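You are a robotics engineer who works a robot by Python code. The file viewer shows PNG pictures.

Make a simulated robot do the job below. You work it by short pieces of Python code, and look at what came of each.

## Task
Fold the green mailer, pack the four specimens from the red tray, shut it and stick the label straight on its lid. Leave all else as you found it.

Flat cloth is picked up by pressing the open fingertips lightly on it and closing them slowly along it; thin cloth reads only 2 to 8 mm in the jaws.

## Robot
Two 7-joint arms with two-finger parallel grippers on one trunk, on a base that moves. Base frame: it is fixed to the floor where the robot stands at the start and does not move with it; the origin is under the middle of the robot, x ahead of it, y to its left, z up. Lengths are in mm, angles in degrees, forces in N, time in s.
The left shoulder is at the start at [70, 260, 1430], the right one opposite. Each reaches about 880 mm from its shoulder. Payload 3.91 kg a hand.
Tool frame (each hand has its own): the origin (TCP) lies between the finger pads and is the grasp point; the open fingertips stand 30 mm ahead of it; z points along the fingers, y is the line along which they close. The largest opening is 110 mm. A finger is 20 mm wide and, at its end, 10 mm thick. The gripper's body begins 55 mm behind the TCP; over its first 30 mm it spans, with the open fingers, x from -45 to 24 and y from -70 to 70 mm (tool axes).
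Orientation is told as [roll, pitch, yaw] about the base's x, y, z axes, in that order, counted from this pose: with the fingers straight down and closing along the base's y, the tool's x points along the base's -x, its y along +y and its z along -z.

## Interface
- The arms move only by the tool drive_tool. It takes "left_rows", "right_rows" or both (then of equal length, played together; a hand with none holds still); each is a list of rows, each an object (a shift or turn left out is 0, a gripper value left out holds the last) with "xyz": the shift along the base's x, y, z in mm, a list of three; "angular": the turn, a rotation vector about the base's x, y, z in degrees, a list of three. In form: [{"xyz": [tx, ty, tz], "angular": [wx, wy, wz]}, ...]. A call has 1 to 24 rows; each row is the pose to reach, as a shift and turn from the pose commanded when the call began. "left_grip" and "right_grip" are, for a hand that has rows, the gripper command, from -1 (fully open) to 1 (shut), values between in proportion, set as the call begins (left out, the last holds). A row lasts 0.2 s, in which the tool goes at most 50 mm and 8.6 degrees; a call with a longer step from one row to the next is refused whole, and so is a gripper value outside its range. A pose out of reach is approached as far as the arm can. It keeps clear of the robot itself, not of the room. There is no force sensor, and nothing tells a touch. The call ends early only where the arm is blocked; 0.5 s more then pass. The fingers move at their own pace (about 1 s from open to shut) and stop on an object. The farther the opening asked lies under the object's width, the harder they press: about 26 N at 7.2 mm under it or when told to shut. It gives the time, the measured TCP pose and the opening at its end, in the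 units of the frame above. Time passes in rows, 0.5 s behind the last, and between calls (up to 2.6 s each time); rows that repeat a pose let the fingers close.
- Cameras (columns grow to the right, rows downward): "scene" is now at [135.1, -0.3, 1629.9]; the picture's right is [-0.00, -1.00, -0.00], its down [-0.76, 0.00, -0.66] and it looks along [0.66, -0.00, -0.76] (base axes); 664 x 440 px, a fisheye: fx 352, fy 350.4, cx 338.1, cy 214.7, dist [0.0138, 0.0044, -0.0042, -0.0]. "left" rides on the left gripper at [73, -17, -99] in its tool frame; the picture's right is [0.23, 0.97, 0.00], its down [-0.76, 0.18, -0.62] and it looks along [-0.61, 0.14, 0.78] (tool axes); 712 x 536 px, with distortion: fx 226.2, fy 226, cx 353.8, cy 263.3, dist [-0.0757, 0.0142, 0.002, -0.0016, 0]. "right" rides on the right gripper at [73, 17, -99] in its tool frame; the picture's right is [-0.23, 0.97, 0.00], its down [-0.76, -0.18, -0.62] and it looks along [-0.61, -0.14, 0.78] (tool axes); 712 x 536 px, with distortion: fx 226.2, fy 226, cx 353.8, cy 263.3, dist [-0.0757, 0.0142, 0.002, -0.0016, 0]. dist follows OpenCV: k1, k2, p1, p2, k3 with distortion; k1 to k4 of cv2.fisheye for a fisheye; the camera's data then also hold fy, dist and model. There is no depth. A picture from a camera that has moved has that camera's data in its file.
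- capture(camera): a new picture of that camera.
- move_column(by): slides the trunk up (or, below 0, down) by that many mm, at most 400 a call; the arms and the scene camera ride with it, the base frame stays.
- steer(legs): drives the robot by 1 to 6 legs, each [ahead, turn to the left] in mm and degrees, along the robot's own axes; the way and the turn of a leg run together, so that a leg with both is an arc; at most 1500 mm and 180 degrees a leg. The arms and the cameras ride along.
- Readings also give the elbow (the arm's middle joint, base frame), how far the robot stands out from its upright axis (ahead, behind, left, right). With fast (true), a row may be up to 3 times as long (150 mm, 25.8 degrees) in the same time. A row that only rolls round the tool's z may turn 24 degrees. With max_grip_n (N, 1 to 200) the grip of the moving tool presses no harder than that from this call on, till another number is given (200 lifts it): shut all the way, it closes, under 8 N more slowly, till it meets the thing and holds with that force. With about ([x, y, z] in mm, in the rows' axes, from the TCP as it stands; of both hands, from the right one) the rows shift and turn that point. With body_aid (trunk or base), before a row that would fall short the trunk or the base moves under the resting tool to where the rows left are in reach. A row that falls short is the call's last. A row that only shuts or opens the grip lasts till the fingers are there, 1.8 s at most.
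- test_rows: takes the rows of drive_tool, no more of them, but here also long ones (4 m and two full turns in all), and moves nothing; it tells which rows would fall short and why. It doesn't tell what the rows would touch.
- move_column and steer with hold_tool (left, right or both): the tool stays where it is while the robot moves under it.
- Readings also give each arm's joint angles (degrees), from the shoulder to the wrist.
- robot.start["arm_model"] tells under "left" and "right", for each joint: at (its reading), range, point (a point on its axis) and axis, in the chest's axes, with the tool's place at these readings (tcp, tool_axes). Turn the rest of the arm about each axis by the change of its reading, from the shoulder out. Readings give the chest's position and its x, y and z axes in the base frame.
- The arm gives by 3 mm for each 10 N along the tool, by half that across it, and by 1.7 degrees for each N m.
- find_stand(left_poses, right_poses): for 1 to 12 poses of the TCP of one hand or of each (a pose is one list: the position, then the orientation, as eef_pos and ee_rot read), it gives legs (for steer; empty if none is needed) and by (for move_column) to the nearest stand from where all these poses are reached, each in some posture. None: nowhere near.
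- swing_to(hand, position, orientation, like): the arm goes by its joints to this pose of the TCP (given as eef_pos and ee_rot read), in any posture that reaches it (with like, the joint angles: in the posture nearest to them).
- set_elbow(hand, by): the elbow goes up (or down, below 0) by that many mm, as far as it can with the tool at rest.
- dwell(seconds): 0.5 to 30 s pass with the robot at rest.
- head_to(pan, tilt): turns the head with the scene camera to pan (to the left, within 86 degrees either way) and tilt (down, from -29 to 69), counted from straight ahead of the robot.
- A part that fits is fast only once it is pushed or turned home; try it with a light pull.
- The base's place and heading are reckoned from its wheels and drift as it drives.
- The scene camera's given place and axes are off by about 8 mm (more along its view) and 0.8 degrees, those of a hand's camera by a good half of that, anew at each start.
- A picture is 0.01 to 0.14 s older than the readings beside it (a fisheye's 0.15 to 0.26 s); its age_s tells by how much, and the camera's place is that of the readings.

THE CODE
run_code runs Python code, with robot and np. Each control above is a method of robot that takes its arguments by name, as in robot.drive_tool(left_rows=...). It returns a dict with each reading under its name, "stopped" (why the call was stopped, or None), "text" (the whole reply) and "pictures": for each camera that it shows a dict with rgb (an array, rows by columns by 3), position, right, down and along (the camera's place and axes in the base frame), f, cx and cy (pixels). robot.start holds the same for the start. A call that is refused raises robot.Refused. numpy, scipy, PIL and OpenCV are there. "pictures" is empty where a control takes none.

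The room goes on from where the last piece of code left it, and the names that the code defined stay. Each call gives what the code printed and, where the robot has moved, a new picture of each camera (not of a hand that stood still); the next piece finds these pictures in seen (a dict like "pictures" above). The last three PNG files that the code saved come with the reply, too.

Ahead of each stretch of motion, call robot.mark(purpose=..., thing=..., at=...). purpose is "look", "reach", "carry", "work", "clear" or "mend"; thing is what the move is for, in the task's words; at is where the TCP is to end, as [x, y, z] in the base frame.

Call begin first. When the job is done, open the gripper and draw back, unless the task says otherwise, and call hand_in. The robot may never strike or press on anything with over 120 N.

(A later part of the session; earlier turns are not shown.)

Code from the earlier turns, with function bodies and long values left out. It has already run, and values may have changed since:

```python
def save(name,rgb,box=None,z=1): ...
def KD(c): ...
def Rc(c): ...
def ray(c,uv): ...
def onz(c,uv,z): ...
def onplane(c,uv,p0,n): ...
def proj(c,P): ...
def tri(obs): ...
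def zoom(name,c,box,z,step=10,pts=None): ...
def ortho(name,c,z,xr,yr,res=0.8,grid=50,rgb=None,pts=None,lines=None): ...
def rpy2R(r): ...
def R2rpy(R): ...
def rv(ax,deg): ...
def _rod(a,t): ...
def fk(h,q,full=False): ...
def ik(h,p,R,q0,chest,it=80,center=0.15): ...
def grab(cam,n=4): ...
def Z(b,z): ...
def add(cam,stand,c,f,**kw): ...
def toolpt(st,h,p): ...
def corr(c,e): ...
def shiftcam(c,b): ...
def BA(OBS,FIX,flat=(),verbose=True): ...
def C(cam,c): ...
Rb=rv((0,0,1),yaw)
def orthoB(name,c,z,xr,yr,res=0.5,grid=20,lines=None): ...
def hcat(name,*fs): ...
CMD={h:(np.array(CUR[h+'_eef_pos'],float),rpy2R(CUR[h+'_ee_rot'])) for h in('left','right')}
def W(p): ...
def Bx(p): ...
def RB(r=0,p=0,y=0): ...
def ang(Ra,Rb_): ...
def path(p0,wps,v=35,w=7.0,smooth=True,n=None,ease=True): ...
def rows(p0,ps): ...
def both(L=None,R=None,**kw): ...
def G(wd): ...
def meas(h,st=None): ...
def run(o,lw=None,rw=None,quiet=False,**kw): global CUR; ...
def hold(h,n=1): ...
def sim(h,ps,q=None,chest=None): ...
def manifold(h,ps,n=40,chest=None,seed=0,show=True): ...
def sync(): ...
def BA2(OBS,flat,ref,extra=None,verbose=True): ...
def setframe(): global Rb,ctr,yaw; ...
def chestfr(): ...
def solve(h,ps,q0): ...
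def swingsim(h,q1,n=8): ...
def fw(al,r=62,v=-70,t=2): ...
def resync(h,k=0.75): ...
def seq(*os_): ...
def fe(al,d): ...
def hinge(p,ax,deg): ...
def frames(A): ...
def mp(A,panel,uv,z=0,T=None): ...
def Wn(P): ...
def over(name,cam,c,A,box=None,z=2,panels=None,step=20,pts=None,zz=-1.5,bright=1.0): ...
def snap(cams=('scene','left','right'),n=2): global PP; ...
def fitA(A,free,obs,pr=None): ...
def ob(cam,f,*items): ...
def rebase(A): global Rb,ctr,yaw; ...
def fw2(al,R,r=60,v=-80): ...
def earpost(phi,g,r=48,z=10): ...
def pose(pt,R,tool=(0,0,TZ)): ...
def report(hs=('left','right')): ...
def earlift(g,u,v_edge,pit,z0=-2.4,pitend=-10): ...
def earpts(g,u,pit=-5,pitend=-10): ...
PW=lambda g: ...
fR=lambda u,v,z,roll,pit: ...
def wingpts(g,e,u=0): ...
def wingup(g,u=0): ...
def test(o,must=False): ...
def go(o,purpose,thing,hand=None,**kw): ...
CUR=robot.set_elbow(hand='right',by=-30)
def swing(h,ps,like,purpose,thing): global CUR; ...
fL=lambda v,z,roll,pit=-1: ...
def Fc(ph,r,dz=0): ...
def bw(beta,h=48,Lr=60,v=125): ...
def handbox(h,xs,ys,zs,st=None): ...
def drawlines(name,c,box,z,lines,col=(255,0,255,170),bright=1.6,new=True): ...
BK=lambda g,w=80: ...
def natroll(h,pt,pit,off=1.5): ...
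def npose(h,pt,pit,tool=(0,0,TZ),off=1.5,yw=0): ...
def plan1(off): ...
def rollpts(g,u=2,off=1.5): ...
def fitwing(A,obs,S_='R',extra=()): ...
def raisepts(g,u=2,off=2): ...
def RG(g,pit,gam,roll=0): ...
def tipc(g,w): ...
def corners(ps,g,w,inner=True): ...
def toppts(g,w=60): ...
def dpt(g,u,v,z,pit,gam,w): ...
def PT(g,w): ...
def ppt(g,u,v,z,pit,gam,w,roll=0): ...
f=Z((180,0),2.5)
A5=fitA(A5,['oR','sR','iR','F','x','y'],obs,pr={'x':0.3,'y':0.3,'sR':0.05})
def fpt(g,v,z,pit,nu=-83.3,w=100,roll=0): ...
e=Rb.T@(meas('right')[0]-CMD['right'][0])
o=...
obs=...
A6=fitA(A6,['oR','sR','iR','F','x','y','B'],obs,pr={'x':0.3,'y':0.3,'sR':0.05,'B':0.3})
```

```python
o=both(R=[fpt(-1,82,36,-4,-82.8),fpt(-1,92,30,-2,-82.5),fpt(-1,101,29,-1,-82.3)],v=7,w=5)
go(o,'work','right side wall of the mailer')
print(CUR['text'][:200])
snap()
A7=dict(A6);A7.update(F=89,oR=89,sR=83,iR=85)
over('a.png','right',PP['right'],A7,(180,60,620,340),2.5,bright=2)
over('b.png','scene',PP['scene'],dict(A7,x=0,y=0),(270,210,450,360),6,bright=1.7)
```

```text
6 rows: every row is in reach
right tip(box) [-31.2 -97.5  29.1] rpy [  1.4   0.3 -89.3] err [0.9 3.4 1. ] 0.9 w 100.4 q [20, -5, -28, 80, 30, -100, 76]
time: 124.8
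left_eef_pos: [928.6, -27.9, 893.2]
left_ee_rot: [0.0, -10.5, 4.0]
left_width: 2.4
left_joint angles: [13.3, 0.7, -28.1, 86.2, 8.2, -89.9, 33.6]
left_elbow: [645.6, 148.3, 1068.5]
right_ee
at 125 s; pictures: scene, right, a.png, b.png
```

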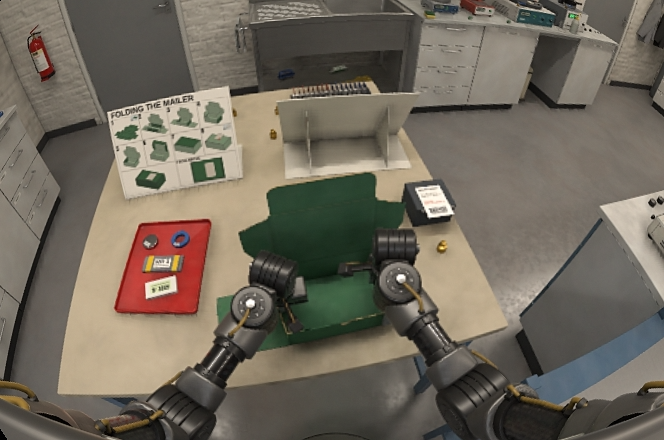

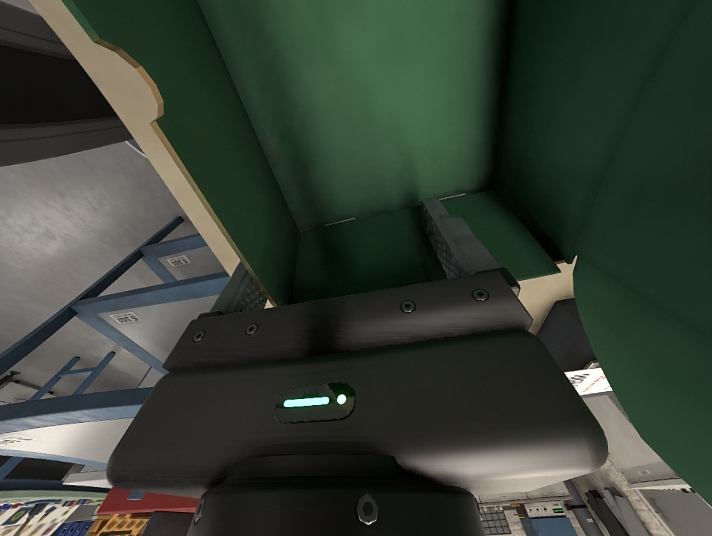

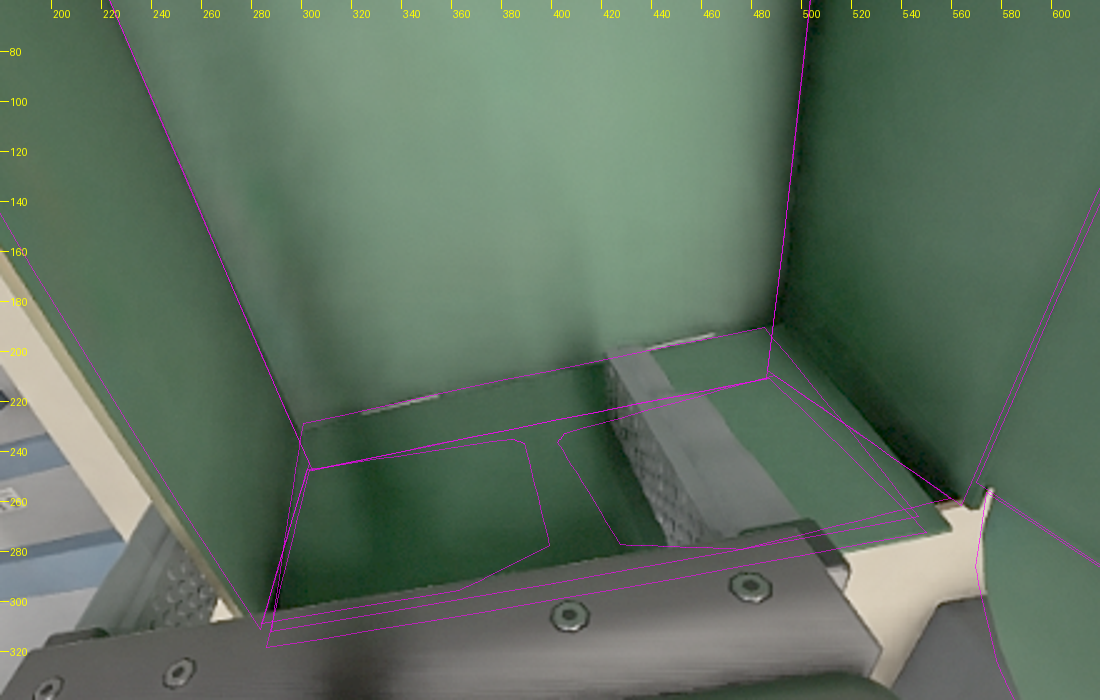

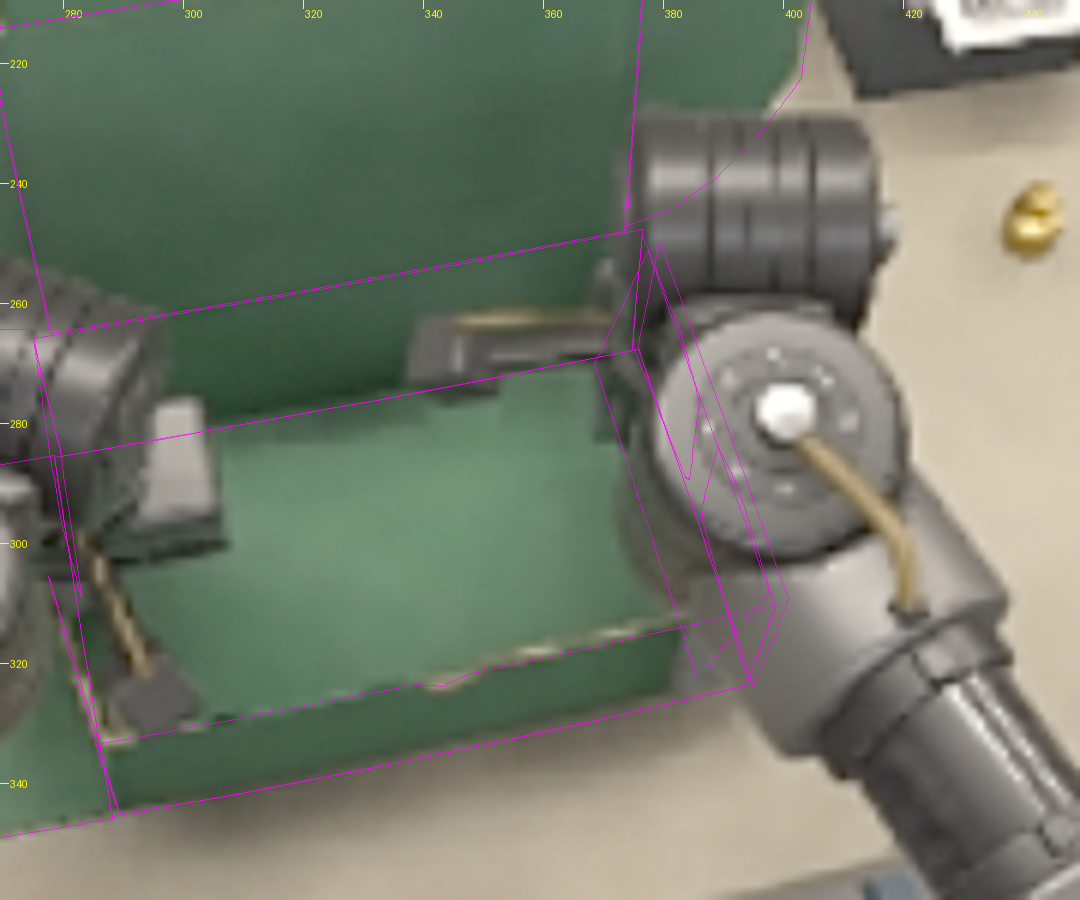

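```python
f=Z((180,60),2.5)
obs=ob('right',f,('iR',(-75.3,-285.7),-3,(302,430)),('iR',(75.3,-285.7),-3,(778,326)),('iR',(78,-210),-3,(951,531)),('B',(158,-123),-1.5,(973,508)),('lid',(159,-115.5),0,(991,488)))
obs+=[('right',PP['right'],'F',(-157,-12),-1.5,(153,122))]
A7=fitA(A7,['oR','sR','iR','F','x','y','B'],obs,pr={'x':0.3,'y':0.3,'sR':0.02,'B':0.3})
print(mp(A7,'iR',[(-75,-285.7),(0,-210)],-3), mp(A7,'F',[(-157,-123)],-3))
print(corners(meas('right'),-1,100,True).round(1),corners(meas('right'),-1,100,False).round(1))
over('a.png','right',PP['right'],A7,(430,160,600,300),6,bright=2.4)
save('b.png',(255*(PP['right']['rgb']/255.)**(1/2.4)),(280,170,510,260),5)
save('c.png',(255*(PP['left']['rgb']/255.)**(1/1.4)),None,1.3)
report()
```

```text
{'oR': 91.9, 'sR': 6.8, 'iR': 157.0, 'F': 83.8, 'x': 1.4, 'y': 1.7, 'B': 82.0} res [[0.8, -1.4], [1.1, 0.7], [-3.0, -0.4], [0.4, -2.0], [-2.8, -2.5], [0.2, 0.7]]
[[ -73.6 -100.7    9.4]
 [   1.4 -119.4   82.8]] [[ -89.3 -121.3   73.9]]
[[  18.7  -86.8   30.4]
 [  28.7  -86.7   30.6]
 [  19.  -106.8   30.3]
 [  29.  -106.7   30.5]] [[ -81.3  -88.1   27.9]
 [ -91.3  -88.2   27.7]
 [ -81.  -108.1   27.8]
 [ -91.  -108.2   27.6]]
left tip(box) [ 14.2 120.4   1.1] rpy [  0.  -10.5   1.2] err [ 2.8 -2.5  8. ] 0.7 w 2.4 q [13, 1, -28, 86, 8, -90, 34]
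right tip(box) [-31.2 -97.5  29.1] rpy [  1.4   0.3 -89.3] err [0.9 3.4 1. ] 0.9 w 100.4 q [20, -5, -28, 80, 30, -100, 76]
at 125 s; pictures: a.png, b.png, c.png
```

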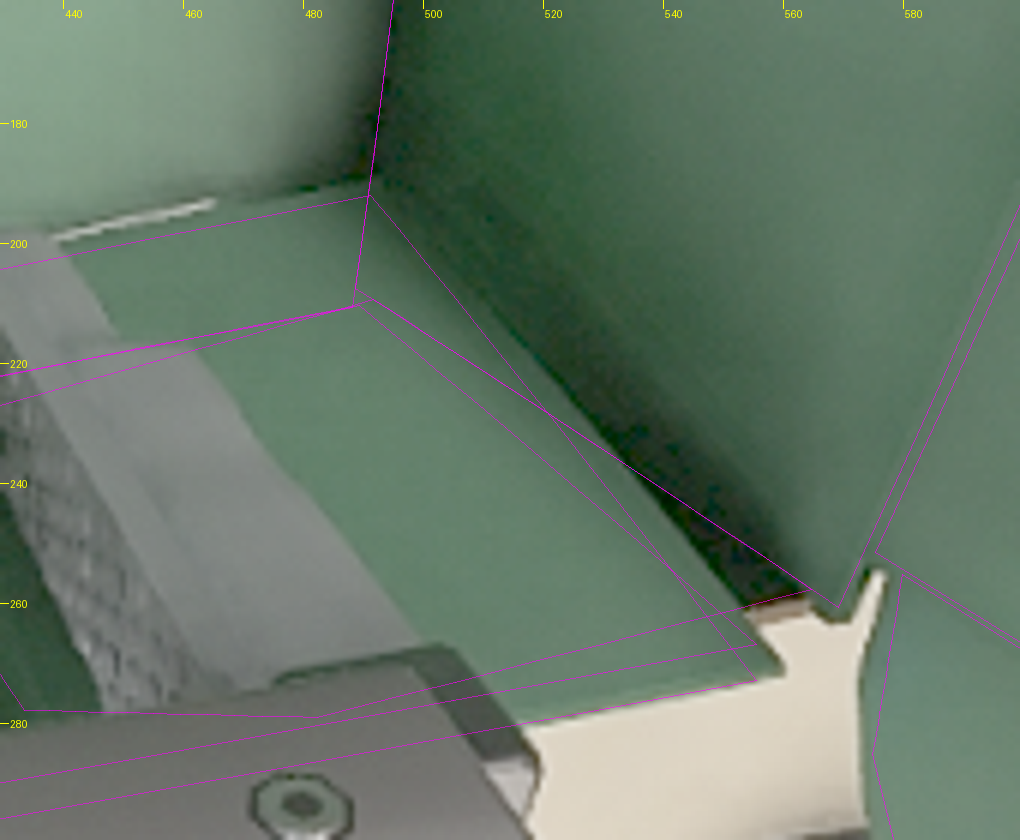

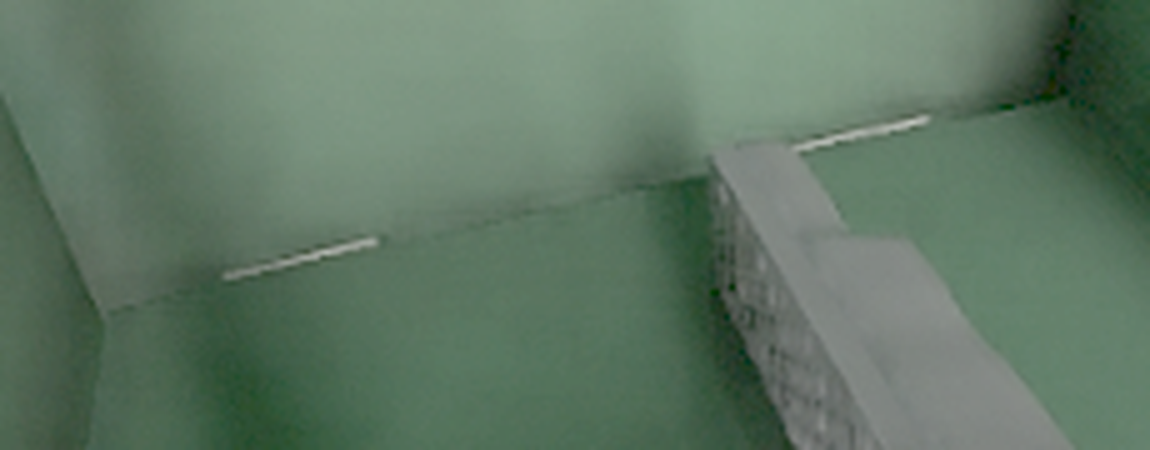

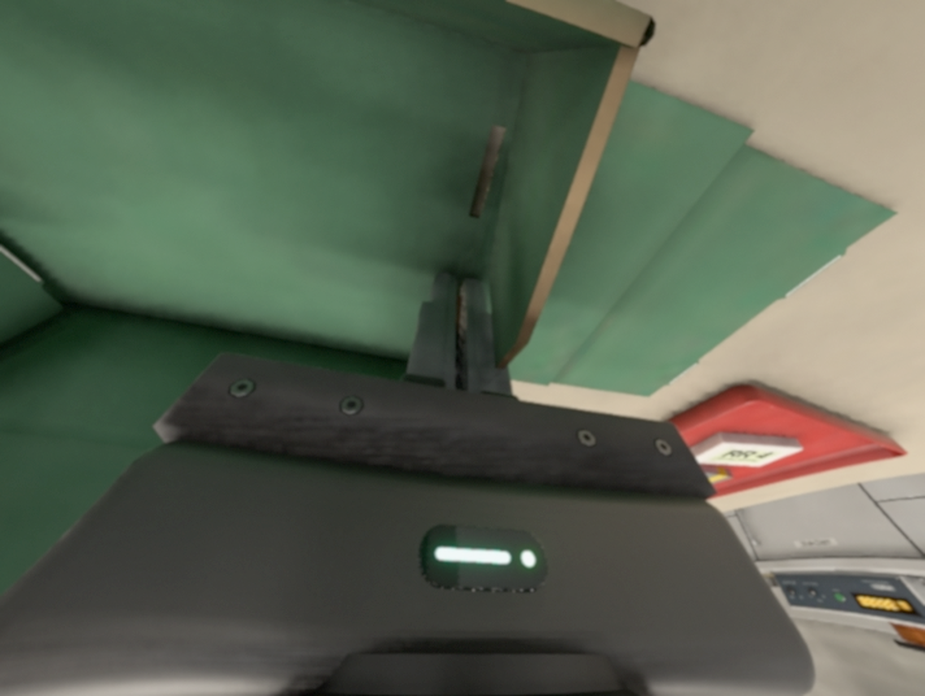

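```python
obs2=[o_ for o_ in obs]
obs2[3]=('right',PP['right'],'B',(158,-123),-1.5,(569.5,263))
obs2[4]=('right',PP['right'],'lid',(159,-115.5),-1.5,(576.5,254.5))
obs2[2]=('right',PP['right'],'iR',(78,-210),-3,(560.5,272))
for Ff in (86,89):
    a=fitA(dict(A7,F=Ff,B=84,sR=60,iR=105,oR=90),['oR','sR','iR','x','y','z'],obs2,pr={'x':0.1,'y':0.1,'sR':0.02,'z':0.1})
    print(mp(a,'iR',[(-75,-285.7),(0,-210)],-3)-[a['x'],a['y'],a['z']])
over('a.png','right',PP['right'],a,(60,0,620,330),2,bright=2.0)
```

```text
{'oR': 90.6, 'sR': 36.7, 'iR': 129.1, 'x': 1.5, 'y': 2.1, 'z': 3.0} res [[0.4, -0.9], [2.4, 0.8], [-0.3, -0.2], [-0.2, 1.5], [-0.8, 0.9], [0.0, -1.8]]
[[ -75.  -102.3    8. ]
 [   0.  -120.1   81.6]]
{'oR': 90.3, 'sR': 41.3, 'iR': 125.7, 'x': 0.1, 'y': 3.5, 'z': 4.3} res [[-1.5, -0.3], [1.2, 1.3], [-0.5, -0.4], [0.1, 1.7], [-0.4, 0.8], [0.5, -7.8]]
[[ -75.  -103.5    7.5]
 [   0.  -120.1   81.3]]
at 125 s; pictures: a.png
```

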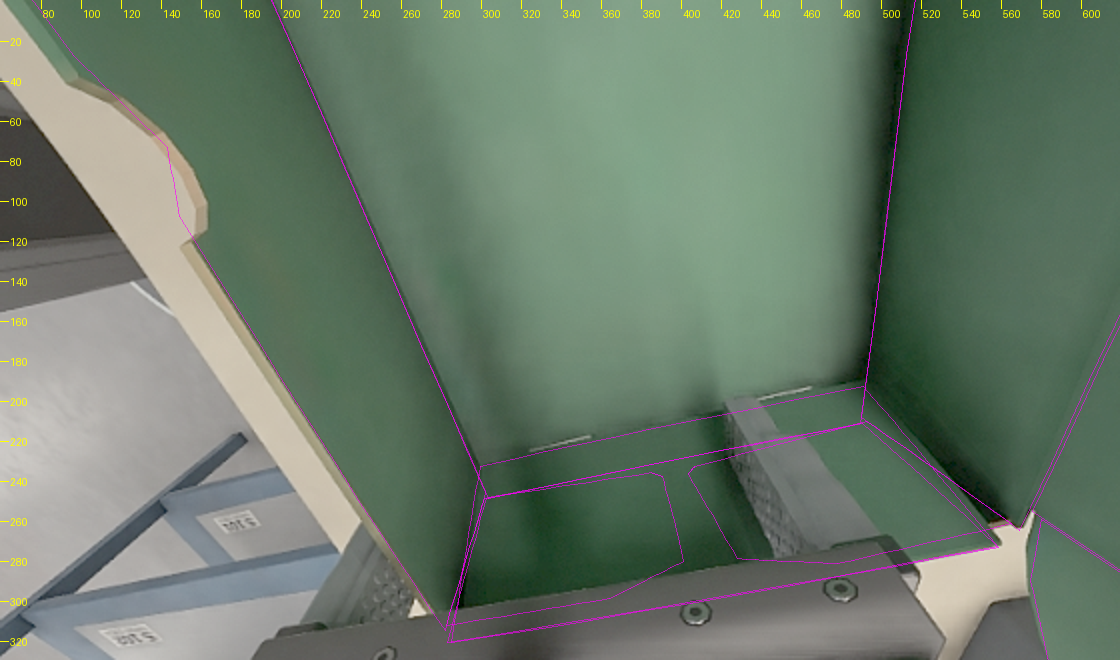

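```python
o=both(R=[fpt(-1,106,26,-1,-82.3),fpt(-1,110.5,19,-1,-82.3)],v=3.5,w=5)
go(o,'work','right side wall of the mailer')
report(['left'])
print([l for l in CUR['text'].split('\n') if ':' not in l or 'click' in l or 'hear' in l or 'sound' in l], [k for k in CUR.keys()])
snap()
A8=dict(a);A8.update(F=89,oR=90,sR=90,iR=90)
over('a.png','right',PP['right'],A8,(260,140,620,340),3,bright=2.2)
save('b.png',(255*(PP['right']['rgb']/255.)**(1/2.4)),(280,170,510,260),5)
```

```text
6 rows: every row is in reach
right tip(box) [ -32.1 -106.3   19.7] rpy [  1.3   0.4 -89.1] err [-0.   4.   1.6] 1.1 w 100.2 q [19, -5, -26, 79, 29, -98, 74]
left tip(box) [ 14.3 120.1   1.2] rpy [ -0.2 -10.5   1.2] err [ 2.9 -2.7  8.1] 0.7 w 2.4 q [13, 1, -28, 86, 8, -90, 33]
[] ['stopped', 'text', 'time', 'left_eef_pos', 'left_ee_rot', 'left_width', 'left_joint angles', 'left_elbow', 'right_eef_pos', 'right_ee_rot', 'right_width', 'right_joint angles', 'right_elbow', "right joints allow a turn about the tool's z of", 'trunk travel left (down, up)', 'robot x, y, heading', 'stands out', 'chest position', 'chest axes', 'head pan, tilt', 'pictures']
at 127 s; pictures: scene, right, a.png, b.png
```

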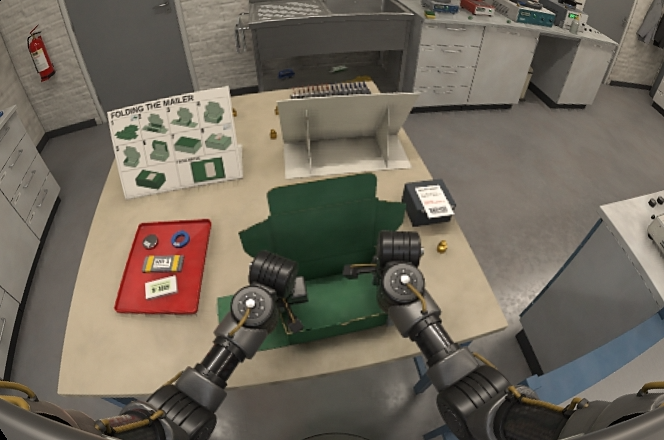

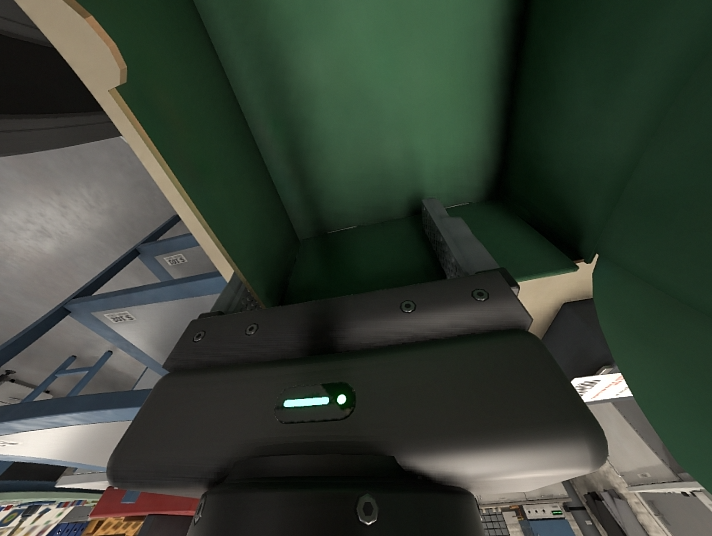

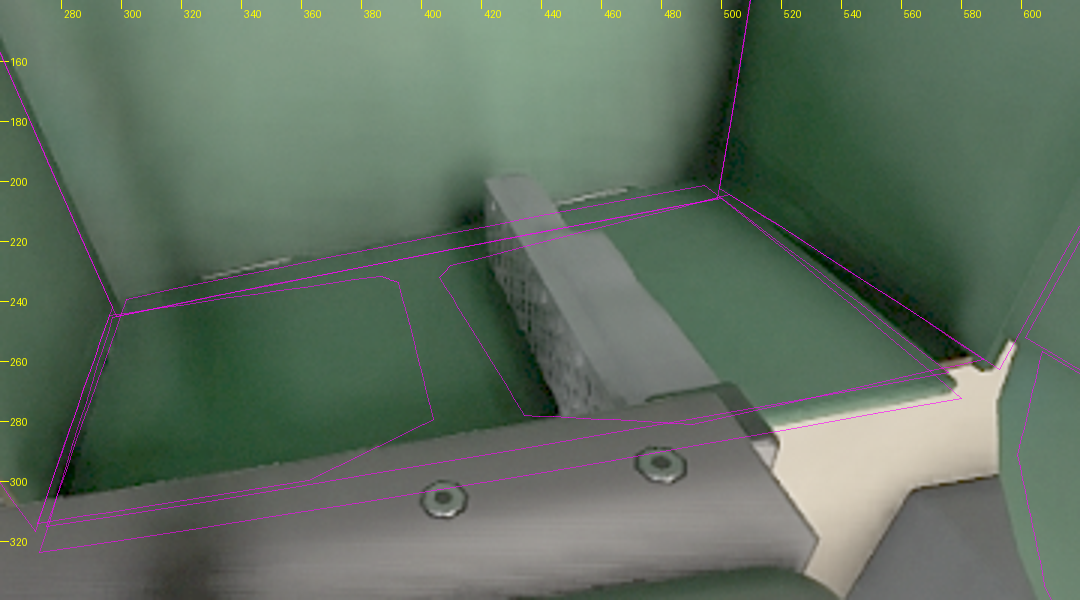

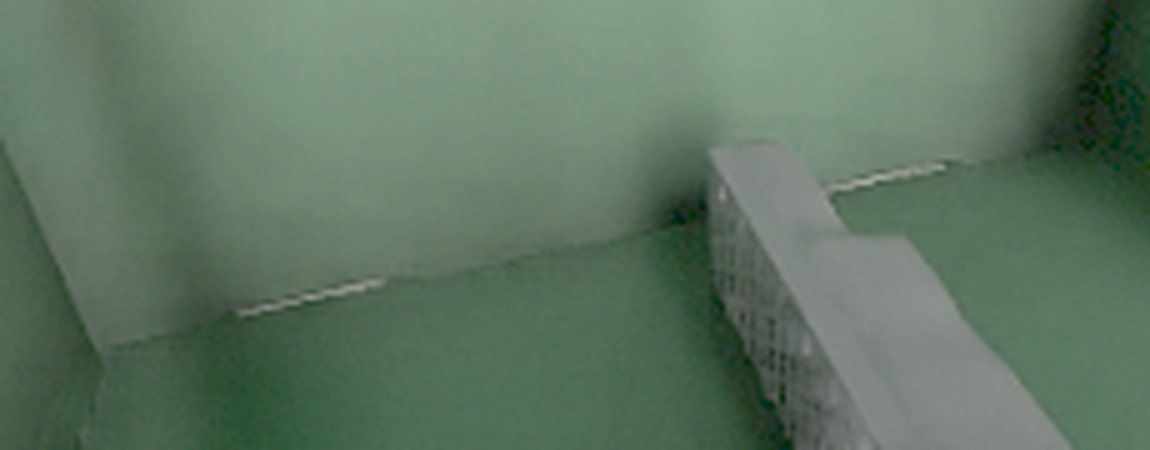

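```python
o=both(R=[fpt(-1,115,15,-1,-82.3)],v=2.2,w=5)
go(o,'work','right side wall of the mailer')
report(['left'])
print(CUR['text'][:100],'...',CUR['text'][-200:])
snap()
over('a.png','right',PP['right'],A8,(260,140,620,340),3,bright=2.2)
save('b.png',(255*(PP['right']['rgb']/255.)**(1/2.4)),(280,170,510,260),5)
```

```text
4 rows: every row is in reach
right tip(box) [ -31.7 -109.6   17.9] rpy [  1.7   0.1 -88.9] err [0.2 5.3 3.8] 1.3 w 100.2 q [19, -5, -26, 79, 29, -98, 74]
left tip(box) [ 14.4 120.1   1.3] rpy [ -0.3 -10.6   1.2] err [ 2.9 -2.6  8.2] 0.8 w 2.4 q [13, 1, -28, 86, 8, -90, 33]
time: 128.4
left_eef_pos: [928.7, -28.0, 893.4]
left_ee_rot: [-0.3, -10.6, 4.0]
left_width: 2.4
left ... 
stands out: [573.0, 284.0, 327.0, 323.0]
chest position: [415.5, -62.2, 1430.0]
chest axes: [[0.9848, -0.1736, 0.0027], [0.1736, 0.9848, -0.0004], [-0.0026, 0.0009, 1.0]]
head pan, tilt: [-0.1, 49.0]
at 128 s; pictures: scene, a.png, b.png
```

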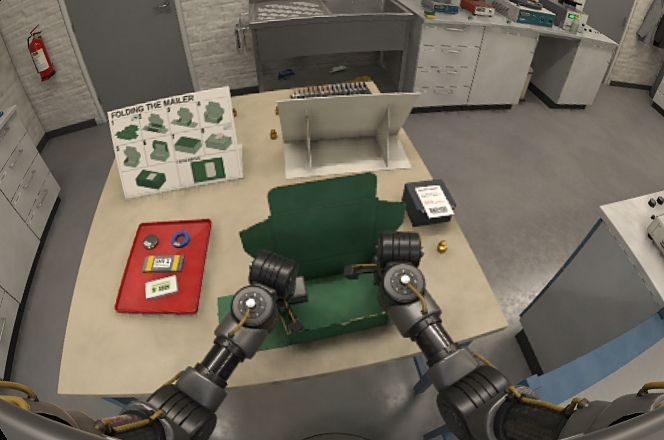

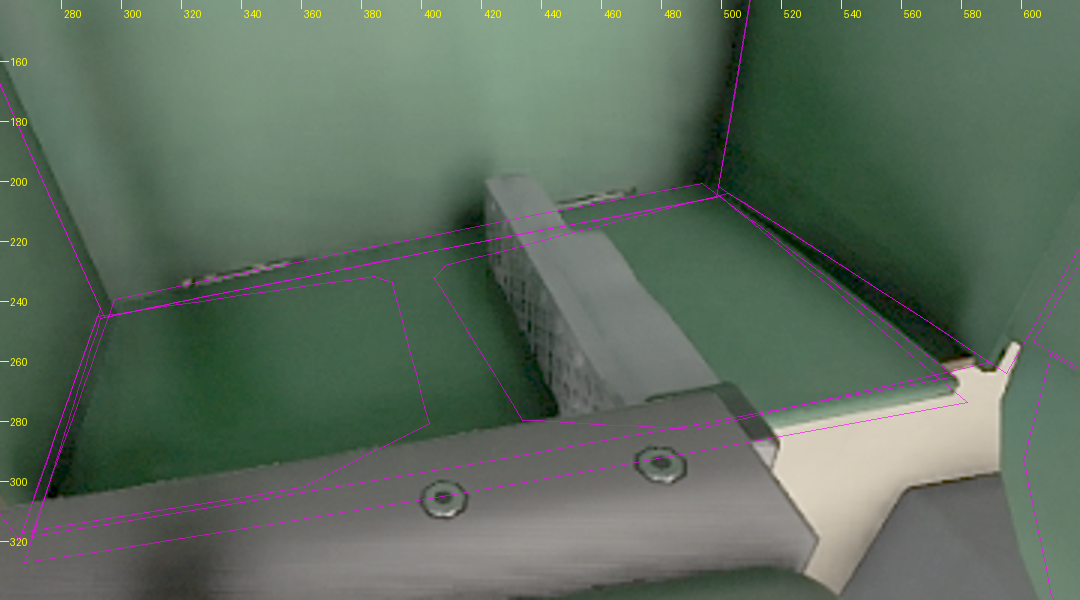

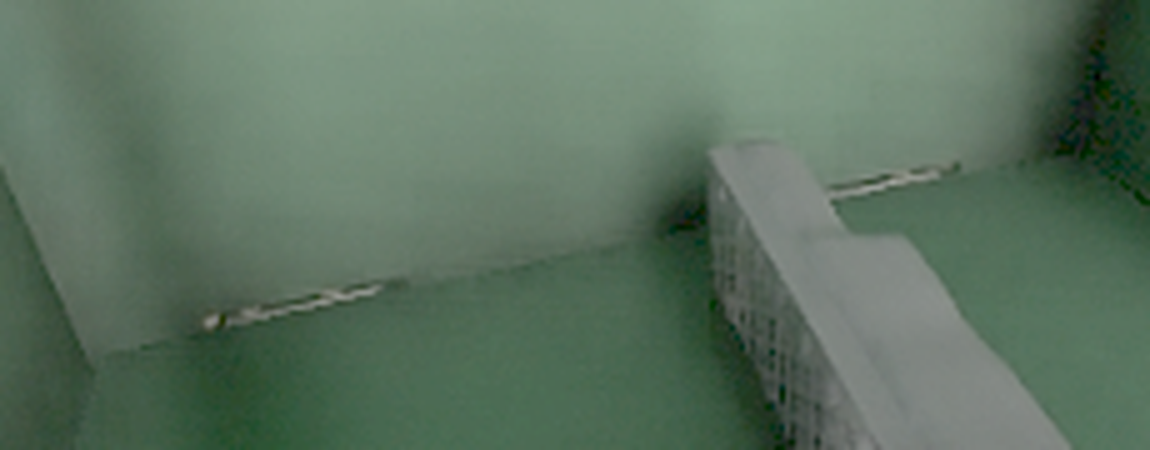

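```python
print(CUR['text']);print(list(CUR.keys()))
c=grab('right',8)
g_=(255*(c['rgb']/255.)**(1/2.2))
save('a.png',g_,(290,210,380,250),12)
save('b.png',g_,(430,185,520,225),12)
c2=grab('left',8)
save('c.png',(255*(c2['rgb']/255.)**(1/2.0)),(0,150,120,300),7)
```

```text
time: 128.4
left_eef_pos: [928.7, -28.0, 893.4]
left_ee_rot: [-0.3, -10.6, 4.0]
left_width: 2.4
left_joint angles: [13.4, 0.6, -28.0, 86.1, 8.1, -89.8, 33.4]
left_elbow: [642.8, 151.8, 1064.9]
right_eef_pos: [899.0, -259.6, 910.6]
right_ee_rot: [1.7, 0.1, -86.1]
right_width: 100.2
right_joint angles: [19.0, -5.2, -26.4, 78.9, 29.0, -97.7, 73.9]
right_elbow: [595.7, -309.9, 1084.1]
right joints allow a turn about the tool's z of: [140.0, -330.0]
trunk travel left (down, up): [-940.0, 0.0]
robot x, y, heading: [420.8, -62.5, -9.7]
stands out: [573.0, 284.0, 327.0, 323.0]
chest position: [415.5, -62.2, 1430.0]
chest axes: [[0.9848, -0.1736, 0.0027], [0.1736, 0.9848, -0.0004], [-0.0026, 0.0009, 1.0]]
head pan, tilt: [-0.1, 49.0]
['stopped', 'text', 'time', 'left_eef_pos', 'left_ee_rot', 'left_width', 'left_joint angles', 'left_elbow', 'right_eef_pos', 'right_ee_rot', 'right_width', 'right_joint angles', 'right_elbow', "right joints allow a turn about the tool's z of", 'trunk travel left (down, up)', 'robot x, y, heading', 'stands out', 'chest position', 'chest axes', 'head pan, tilt', 'pictures']
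at 128 s; pictures: a.png, b.png, c.png
```

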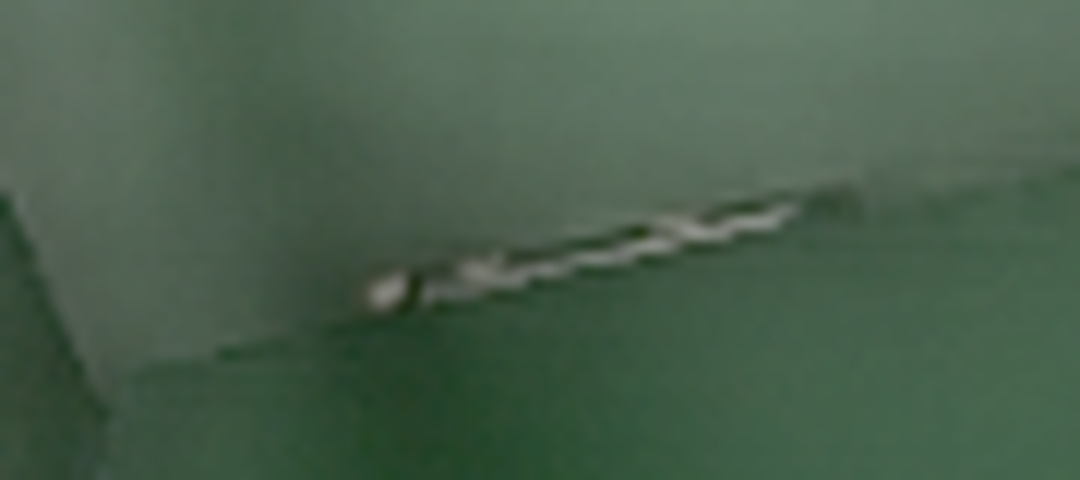

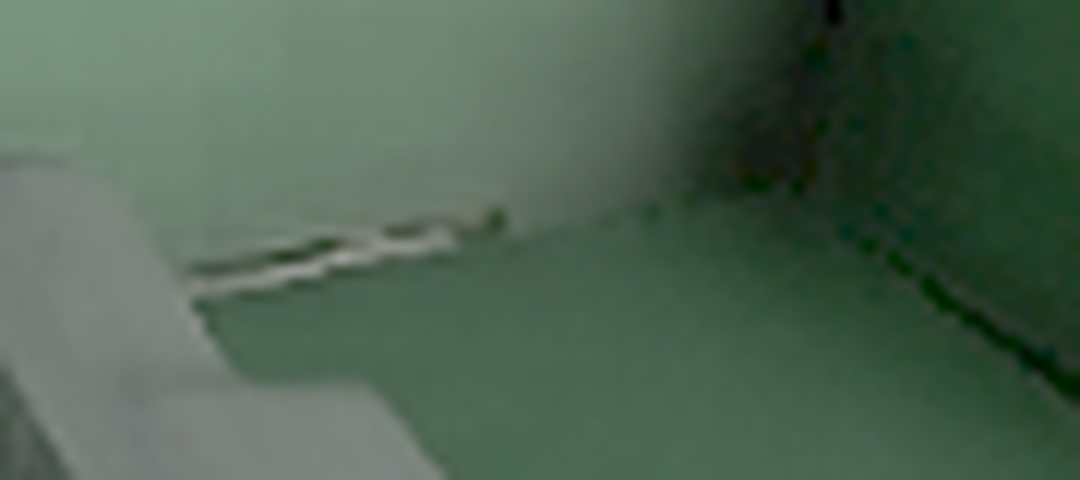

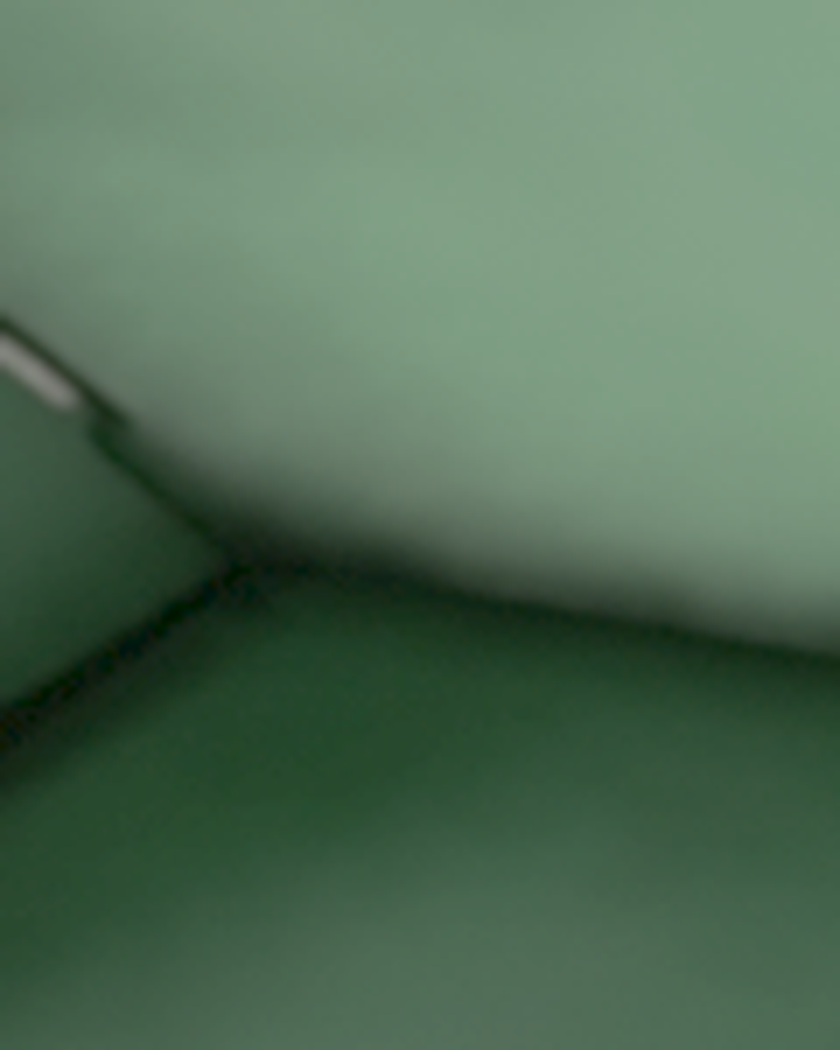

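```python
o=both(R=[fpt(-1,115,9,-1,-82.3)],v=2.5,w=5)
go(o,'work','right side wall of the mailer')
report(['left'])
def extra():
    ks=set(CUR.keys())-{'stopped', 'text', 'time', 'left_eef_pos', 'left_ee_rot', 'left_width', 'left_joint angles', 'left_elbow', 'right_eef_pos', 'right_ee_rot', 'right_width', 'right_joint angles', 'right_elbow', "right joints allow a turn about the tool's z of","left joints allow a turn about the tool's z of", 'trunk travel left (down, up)', 'robot x, y, heading', 'stands out', 'chest position', 'chest axes', 'head pan, tilt', 'pictures'}
    print('extra',{k:CUR[k] for k in ks},[l for l in CUR['text'].split('\n') if l.split(':')[0] not in CUR])
extra()
c=grab('right',8)
g_=(255*(c['rgb']/255.)**(1/2.2))
save('a.png',g_,(280,170,620,320),3.2)
c2=grab('left',8)
save('c.png',(255*(c2['rgb']/255.)**(1/2.0)),(0,150,120,300),6)
```

```text
4 rows: every row is in reach
right tip(box) [ -30.5 -109.3   10.8] rpy [  2.   -0.1 -88.6] err [1.3 5.7 2.7] 1.8 w 100.3 q [19, -5, -26, 78, 29, -96, 74]
left tip(box) [ 14.2 120.4   1.3] rpy [ -0.2 -10.5   1. ] err [ 2.8 -2.4  8.2] 0.6 w 2.4 q [13, 1, -28, 86, 8, -90, 33]
extra {} []
at 130 s; pictures: scene, right, a.png, c.png
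```

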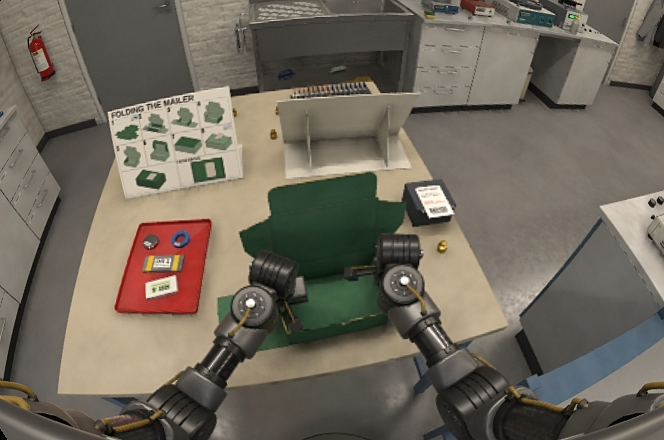

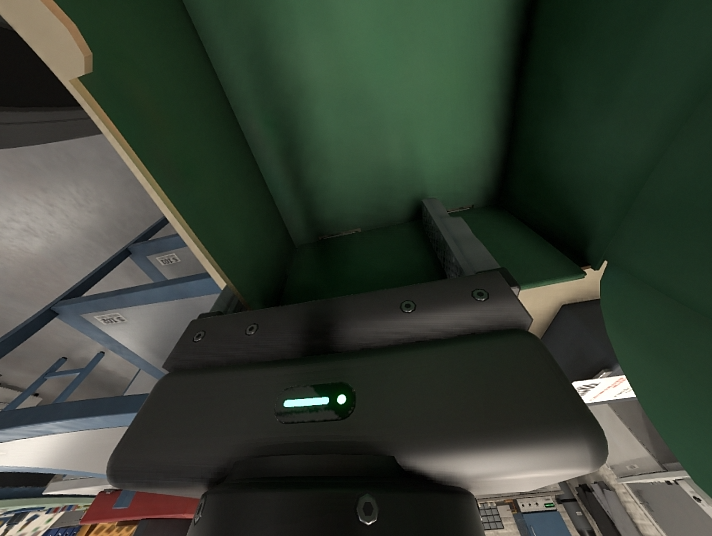

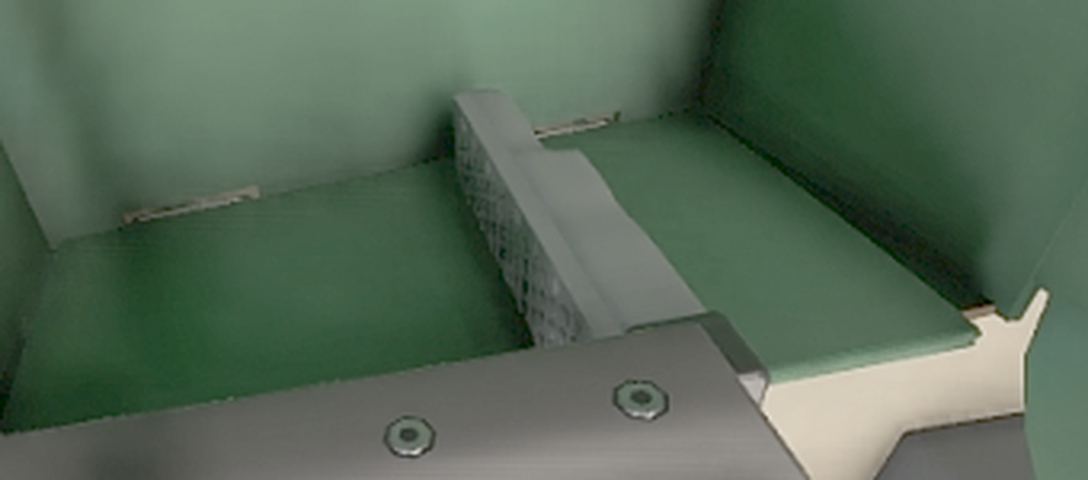

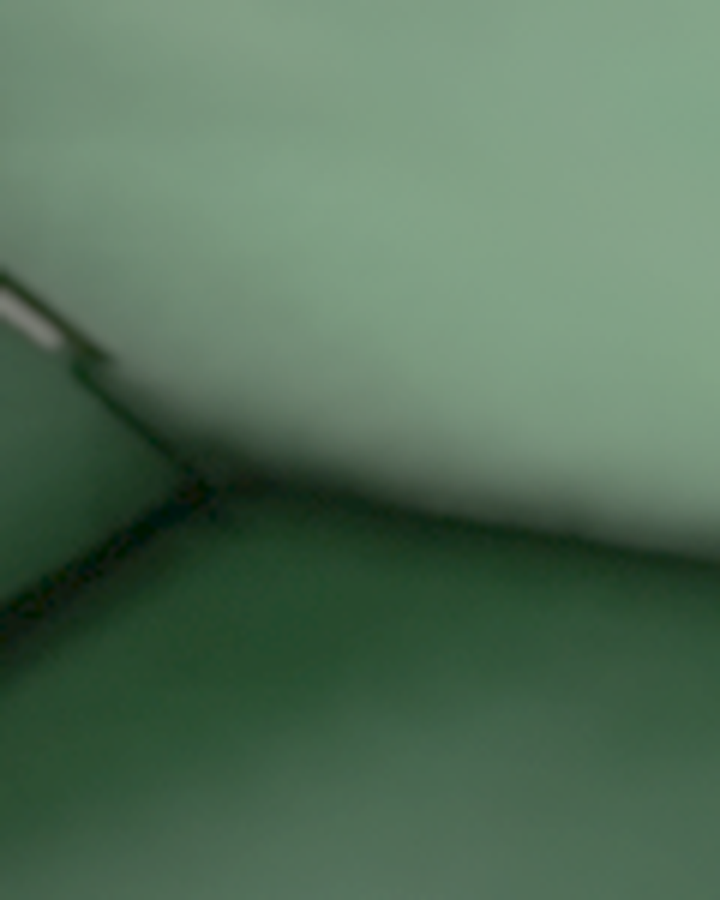

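```python
snap(n=6)
A9=dict(A8);A9.update(x=0,y=0,z=0,F=88,B=84)
over('a.png','left',PP['left'],A9,(290,0,560,330),3.2,bright=1.6,panels=['base','F','eFL','eBL','oL','iL'])
save('b.png',(255*(PP['left']['rgb']/255.)**(1/2.0)),(300,190,440,320),7)
over('c.png','scene',PP['scene'],A9,(230,230,450,360),5,bright=1.7)
print(meas('left')[0],[Bx(meas('left')[0]+meas('left')[1]@[10,0,z]).round(1) for z in (34,4,-26)])
```

```text
[928.6 -27.8 893.4] [array([  4.4, 120.2,  -0.5]), array([ -1.1, 120.2,  28.9]), array([ -6.5, 120.2,  58.4])]
at 130 s; pictures: a.png, b.png, c.png
```

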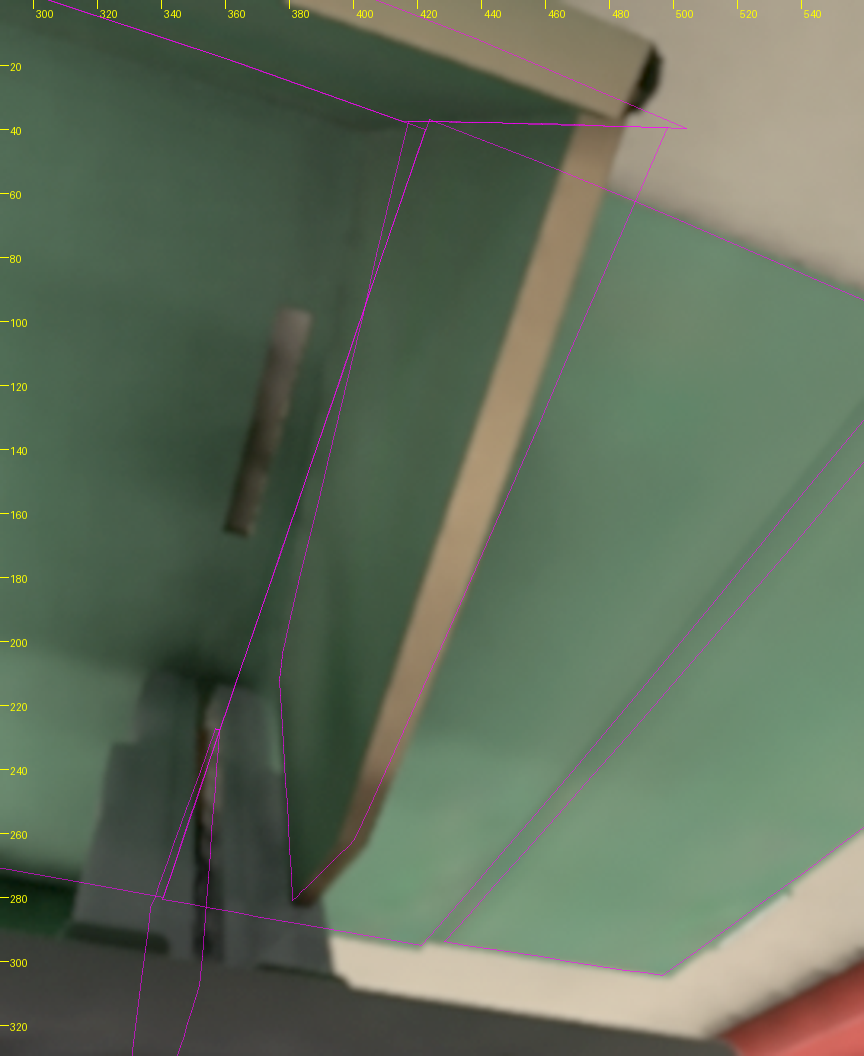

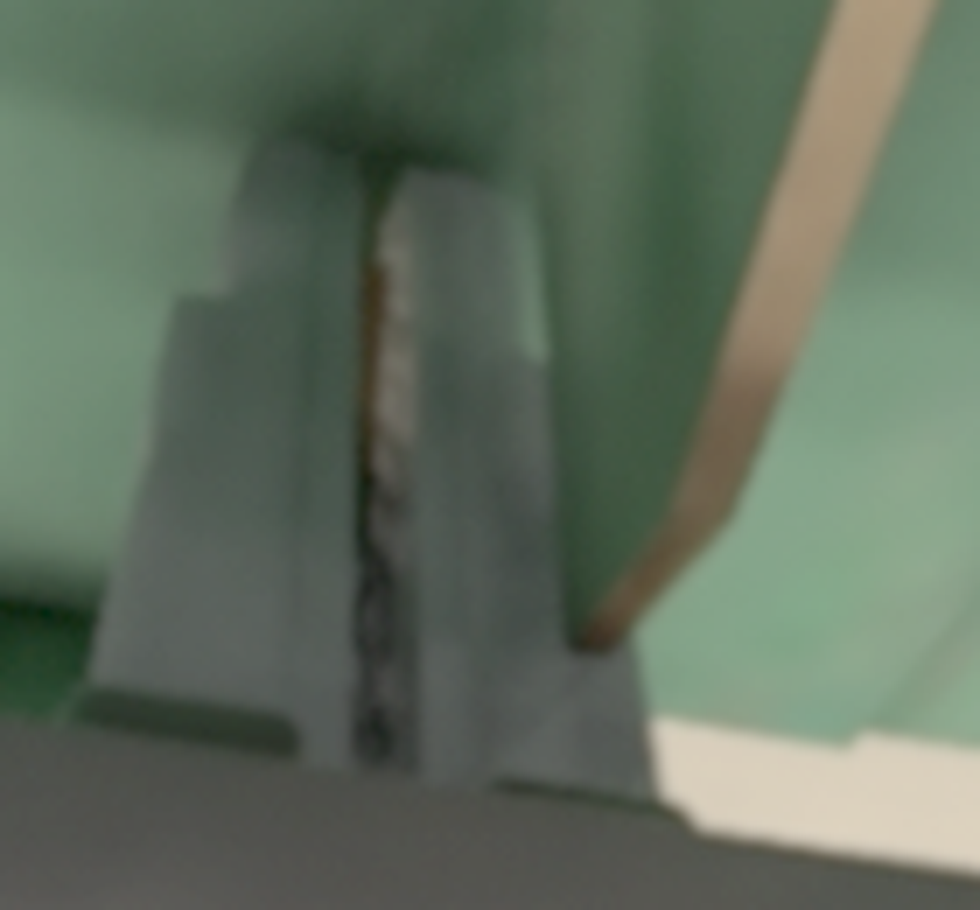

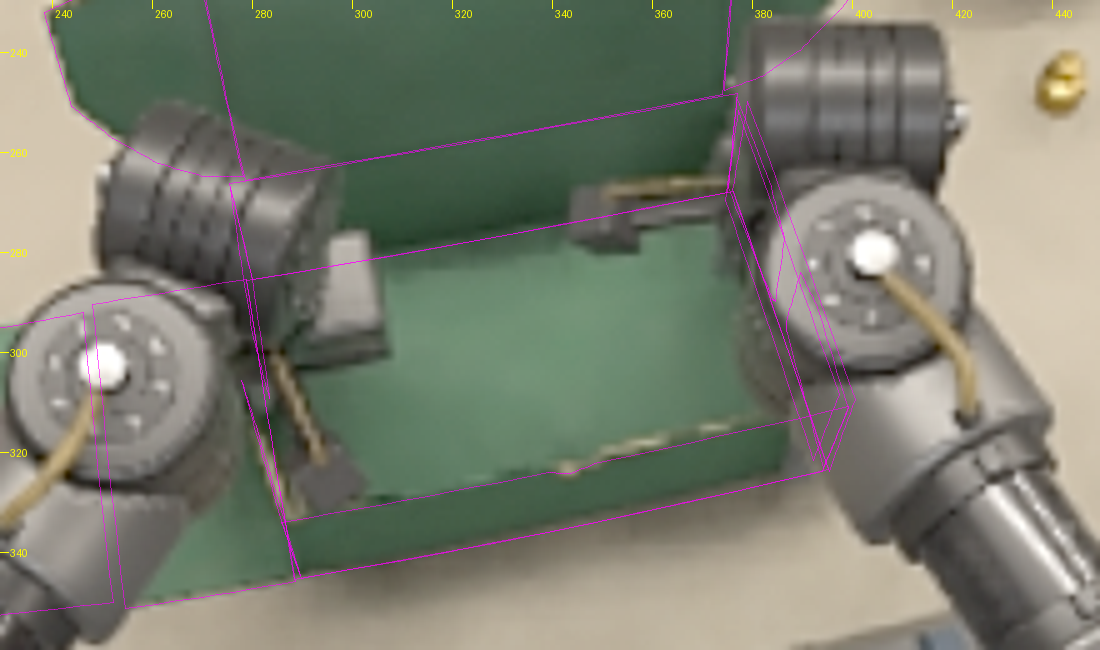

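```python
f=Z((290,0),3.2)
obsL=ob('left',f,('base',(-60,119.6),0,(296,312)),('base',(-26,119.6),0,(238,532)),('F',(-157,123),-1.5,(637,78)),('oL',(82,204.7),0,(425,943)),('iL',(75.3,285.7),0,(667,975)),('eFL',(-140,200),-1.5,(303,905)),('eFL',(-152,175),-1.5,(355,832)))
aL=fitA(A9,['x','y','yaw','z','F','eFL'],obsL,pr={'z':0.3})
f=Z((280,170),3.2)
obsR=ob('right',f,('base',(-60,-117.6),0,(122,216)),('base',(-26,-117.6),0,(257,187)),('base',(60,-117.6),0,(618,112)),('B',(158,-123),-1.5,(1008,318)),('lid',(159,-115.5),-1.5,(1043,289)),('iR',(78,-210),-3,(973,330)))
obsR+=[('right',PP['right'],'F',(-157,-13),-1.5,(75,80))]
aR=fitA(dict(A9,sR=60,iR=120),['x','y','yaw','z','F','B','sR','iR'],obsR,pr={'z':0.1,'B':0.3,'iR':0.02,'sR':0.02})
over('a.png','right',PP['right'],aR,(40,0,660,330),1.8,bright=2.0)
print(mp(aR,'iR',[(-75,-285.7),(0,-210)],-3)-[aR['x'],aR['y'],aR['z']])
```

```text
{'x': 3.6, 'y': -1.0, 'yaw': 1.1, 'z': -1.2, 'F': 86.3, 'eFL': 82.2} res [[1.1, -0.3], [0.2, 0.9], [-0.3, -0.2], [-0.6, 1.1], [0.1, -0.3], [-0.5, -0.6], [0.5, 0.4]]
{'x': 2.1, 'y': 1.8, 'yaw': 0.2, 'z': 3.1, 'F': 86.6, 'B': 84.2, 'sR': 66.3, 'iR': 122.0} res [[-1.5, -1.0], [-0.4, -0.9], [1.3, 0.2], [1.0, 0.9], [-0.7, -0.4], [0.0, -0.0], [0.1, 0.2]]
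[[ -74.5 -130.2    3.8]
 [   0.4 -119.    78.7]]
at 130 s; pictures: a.png
```

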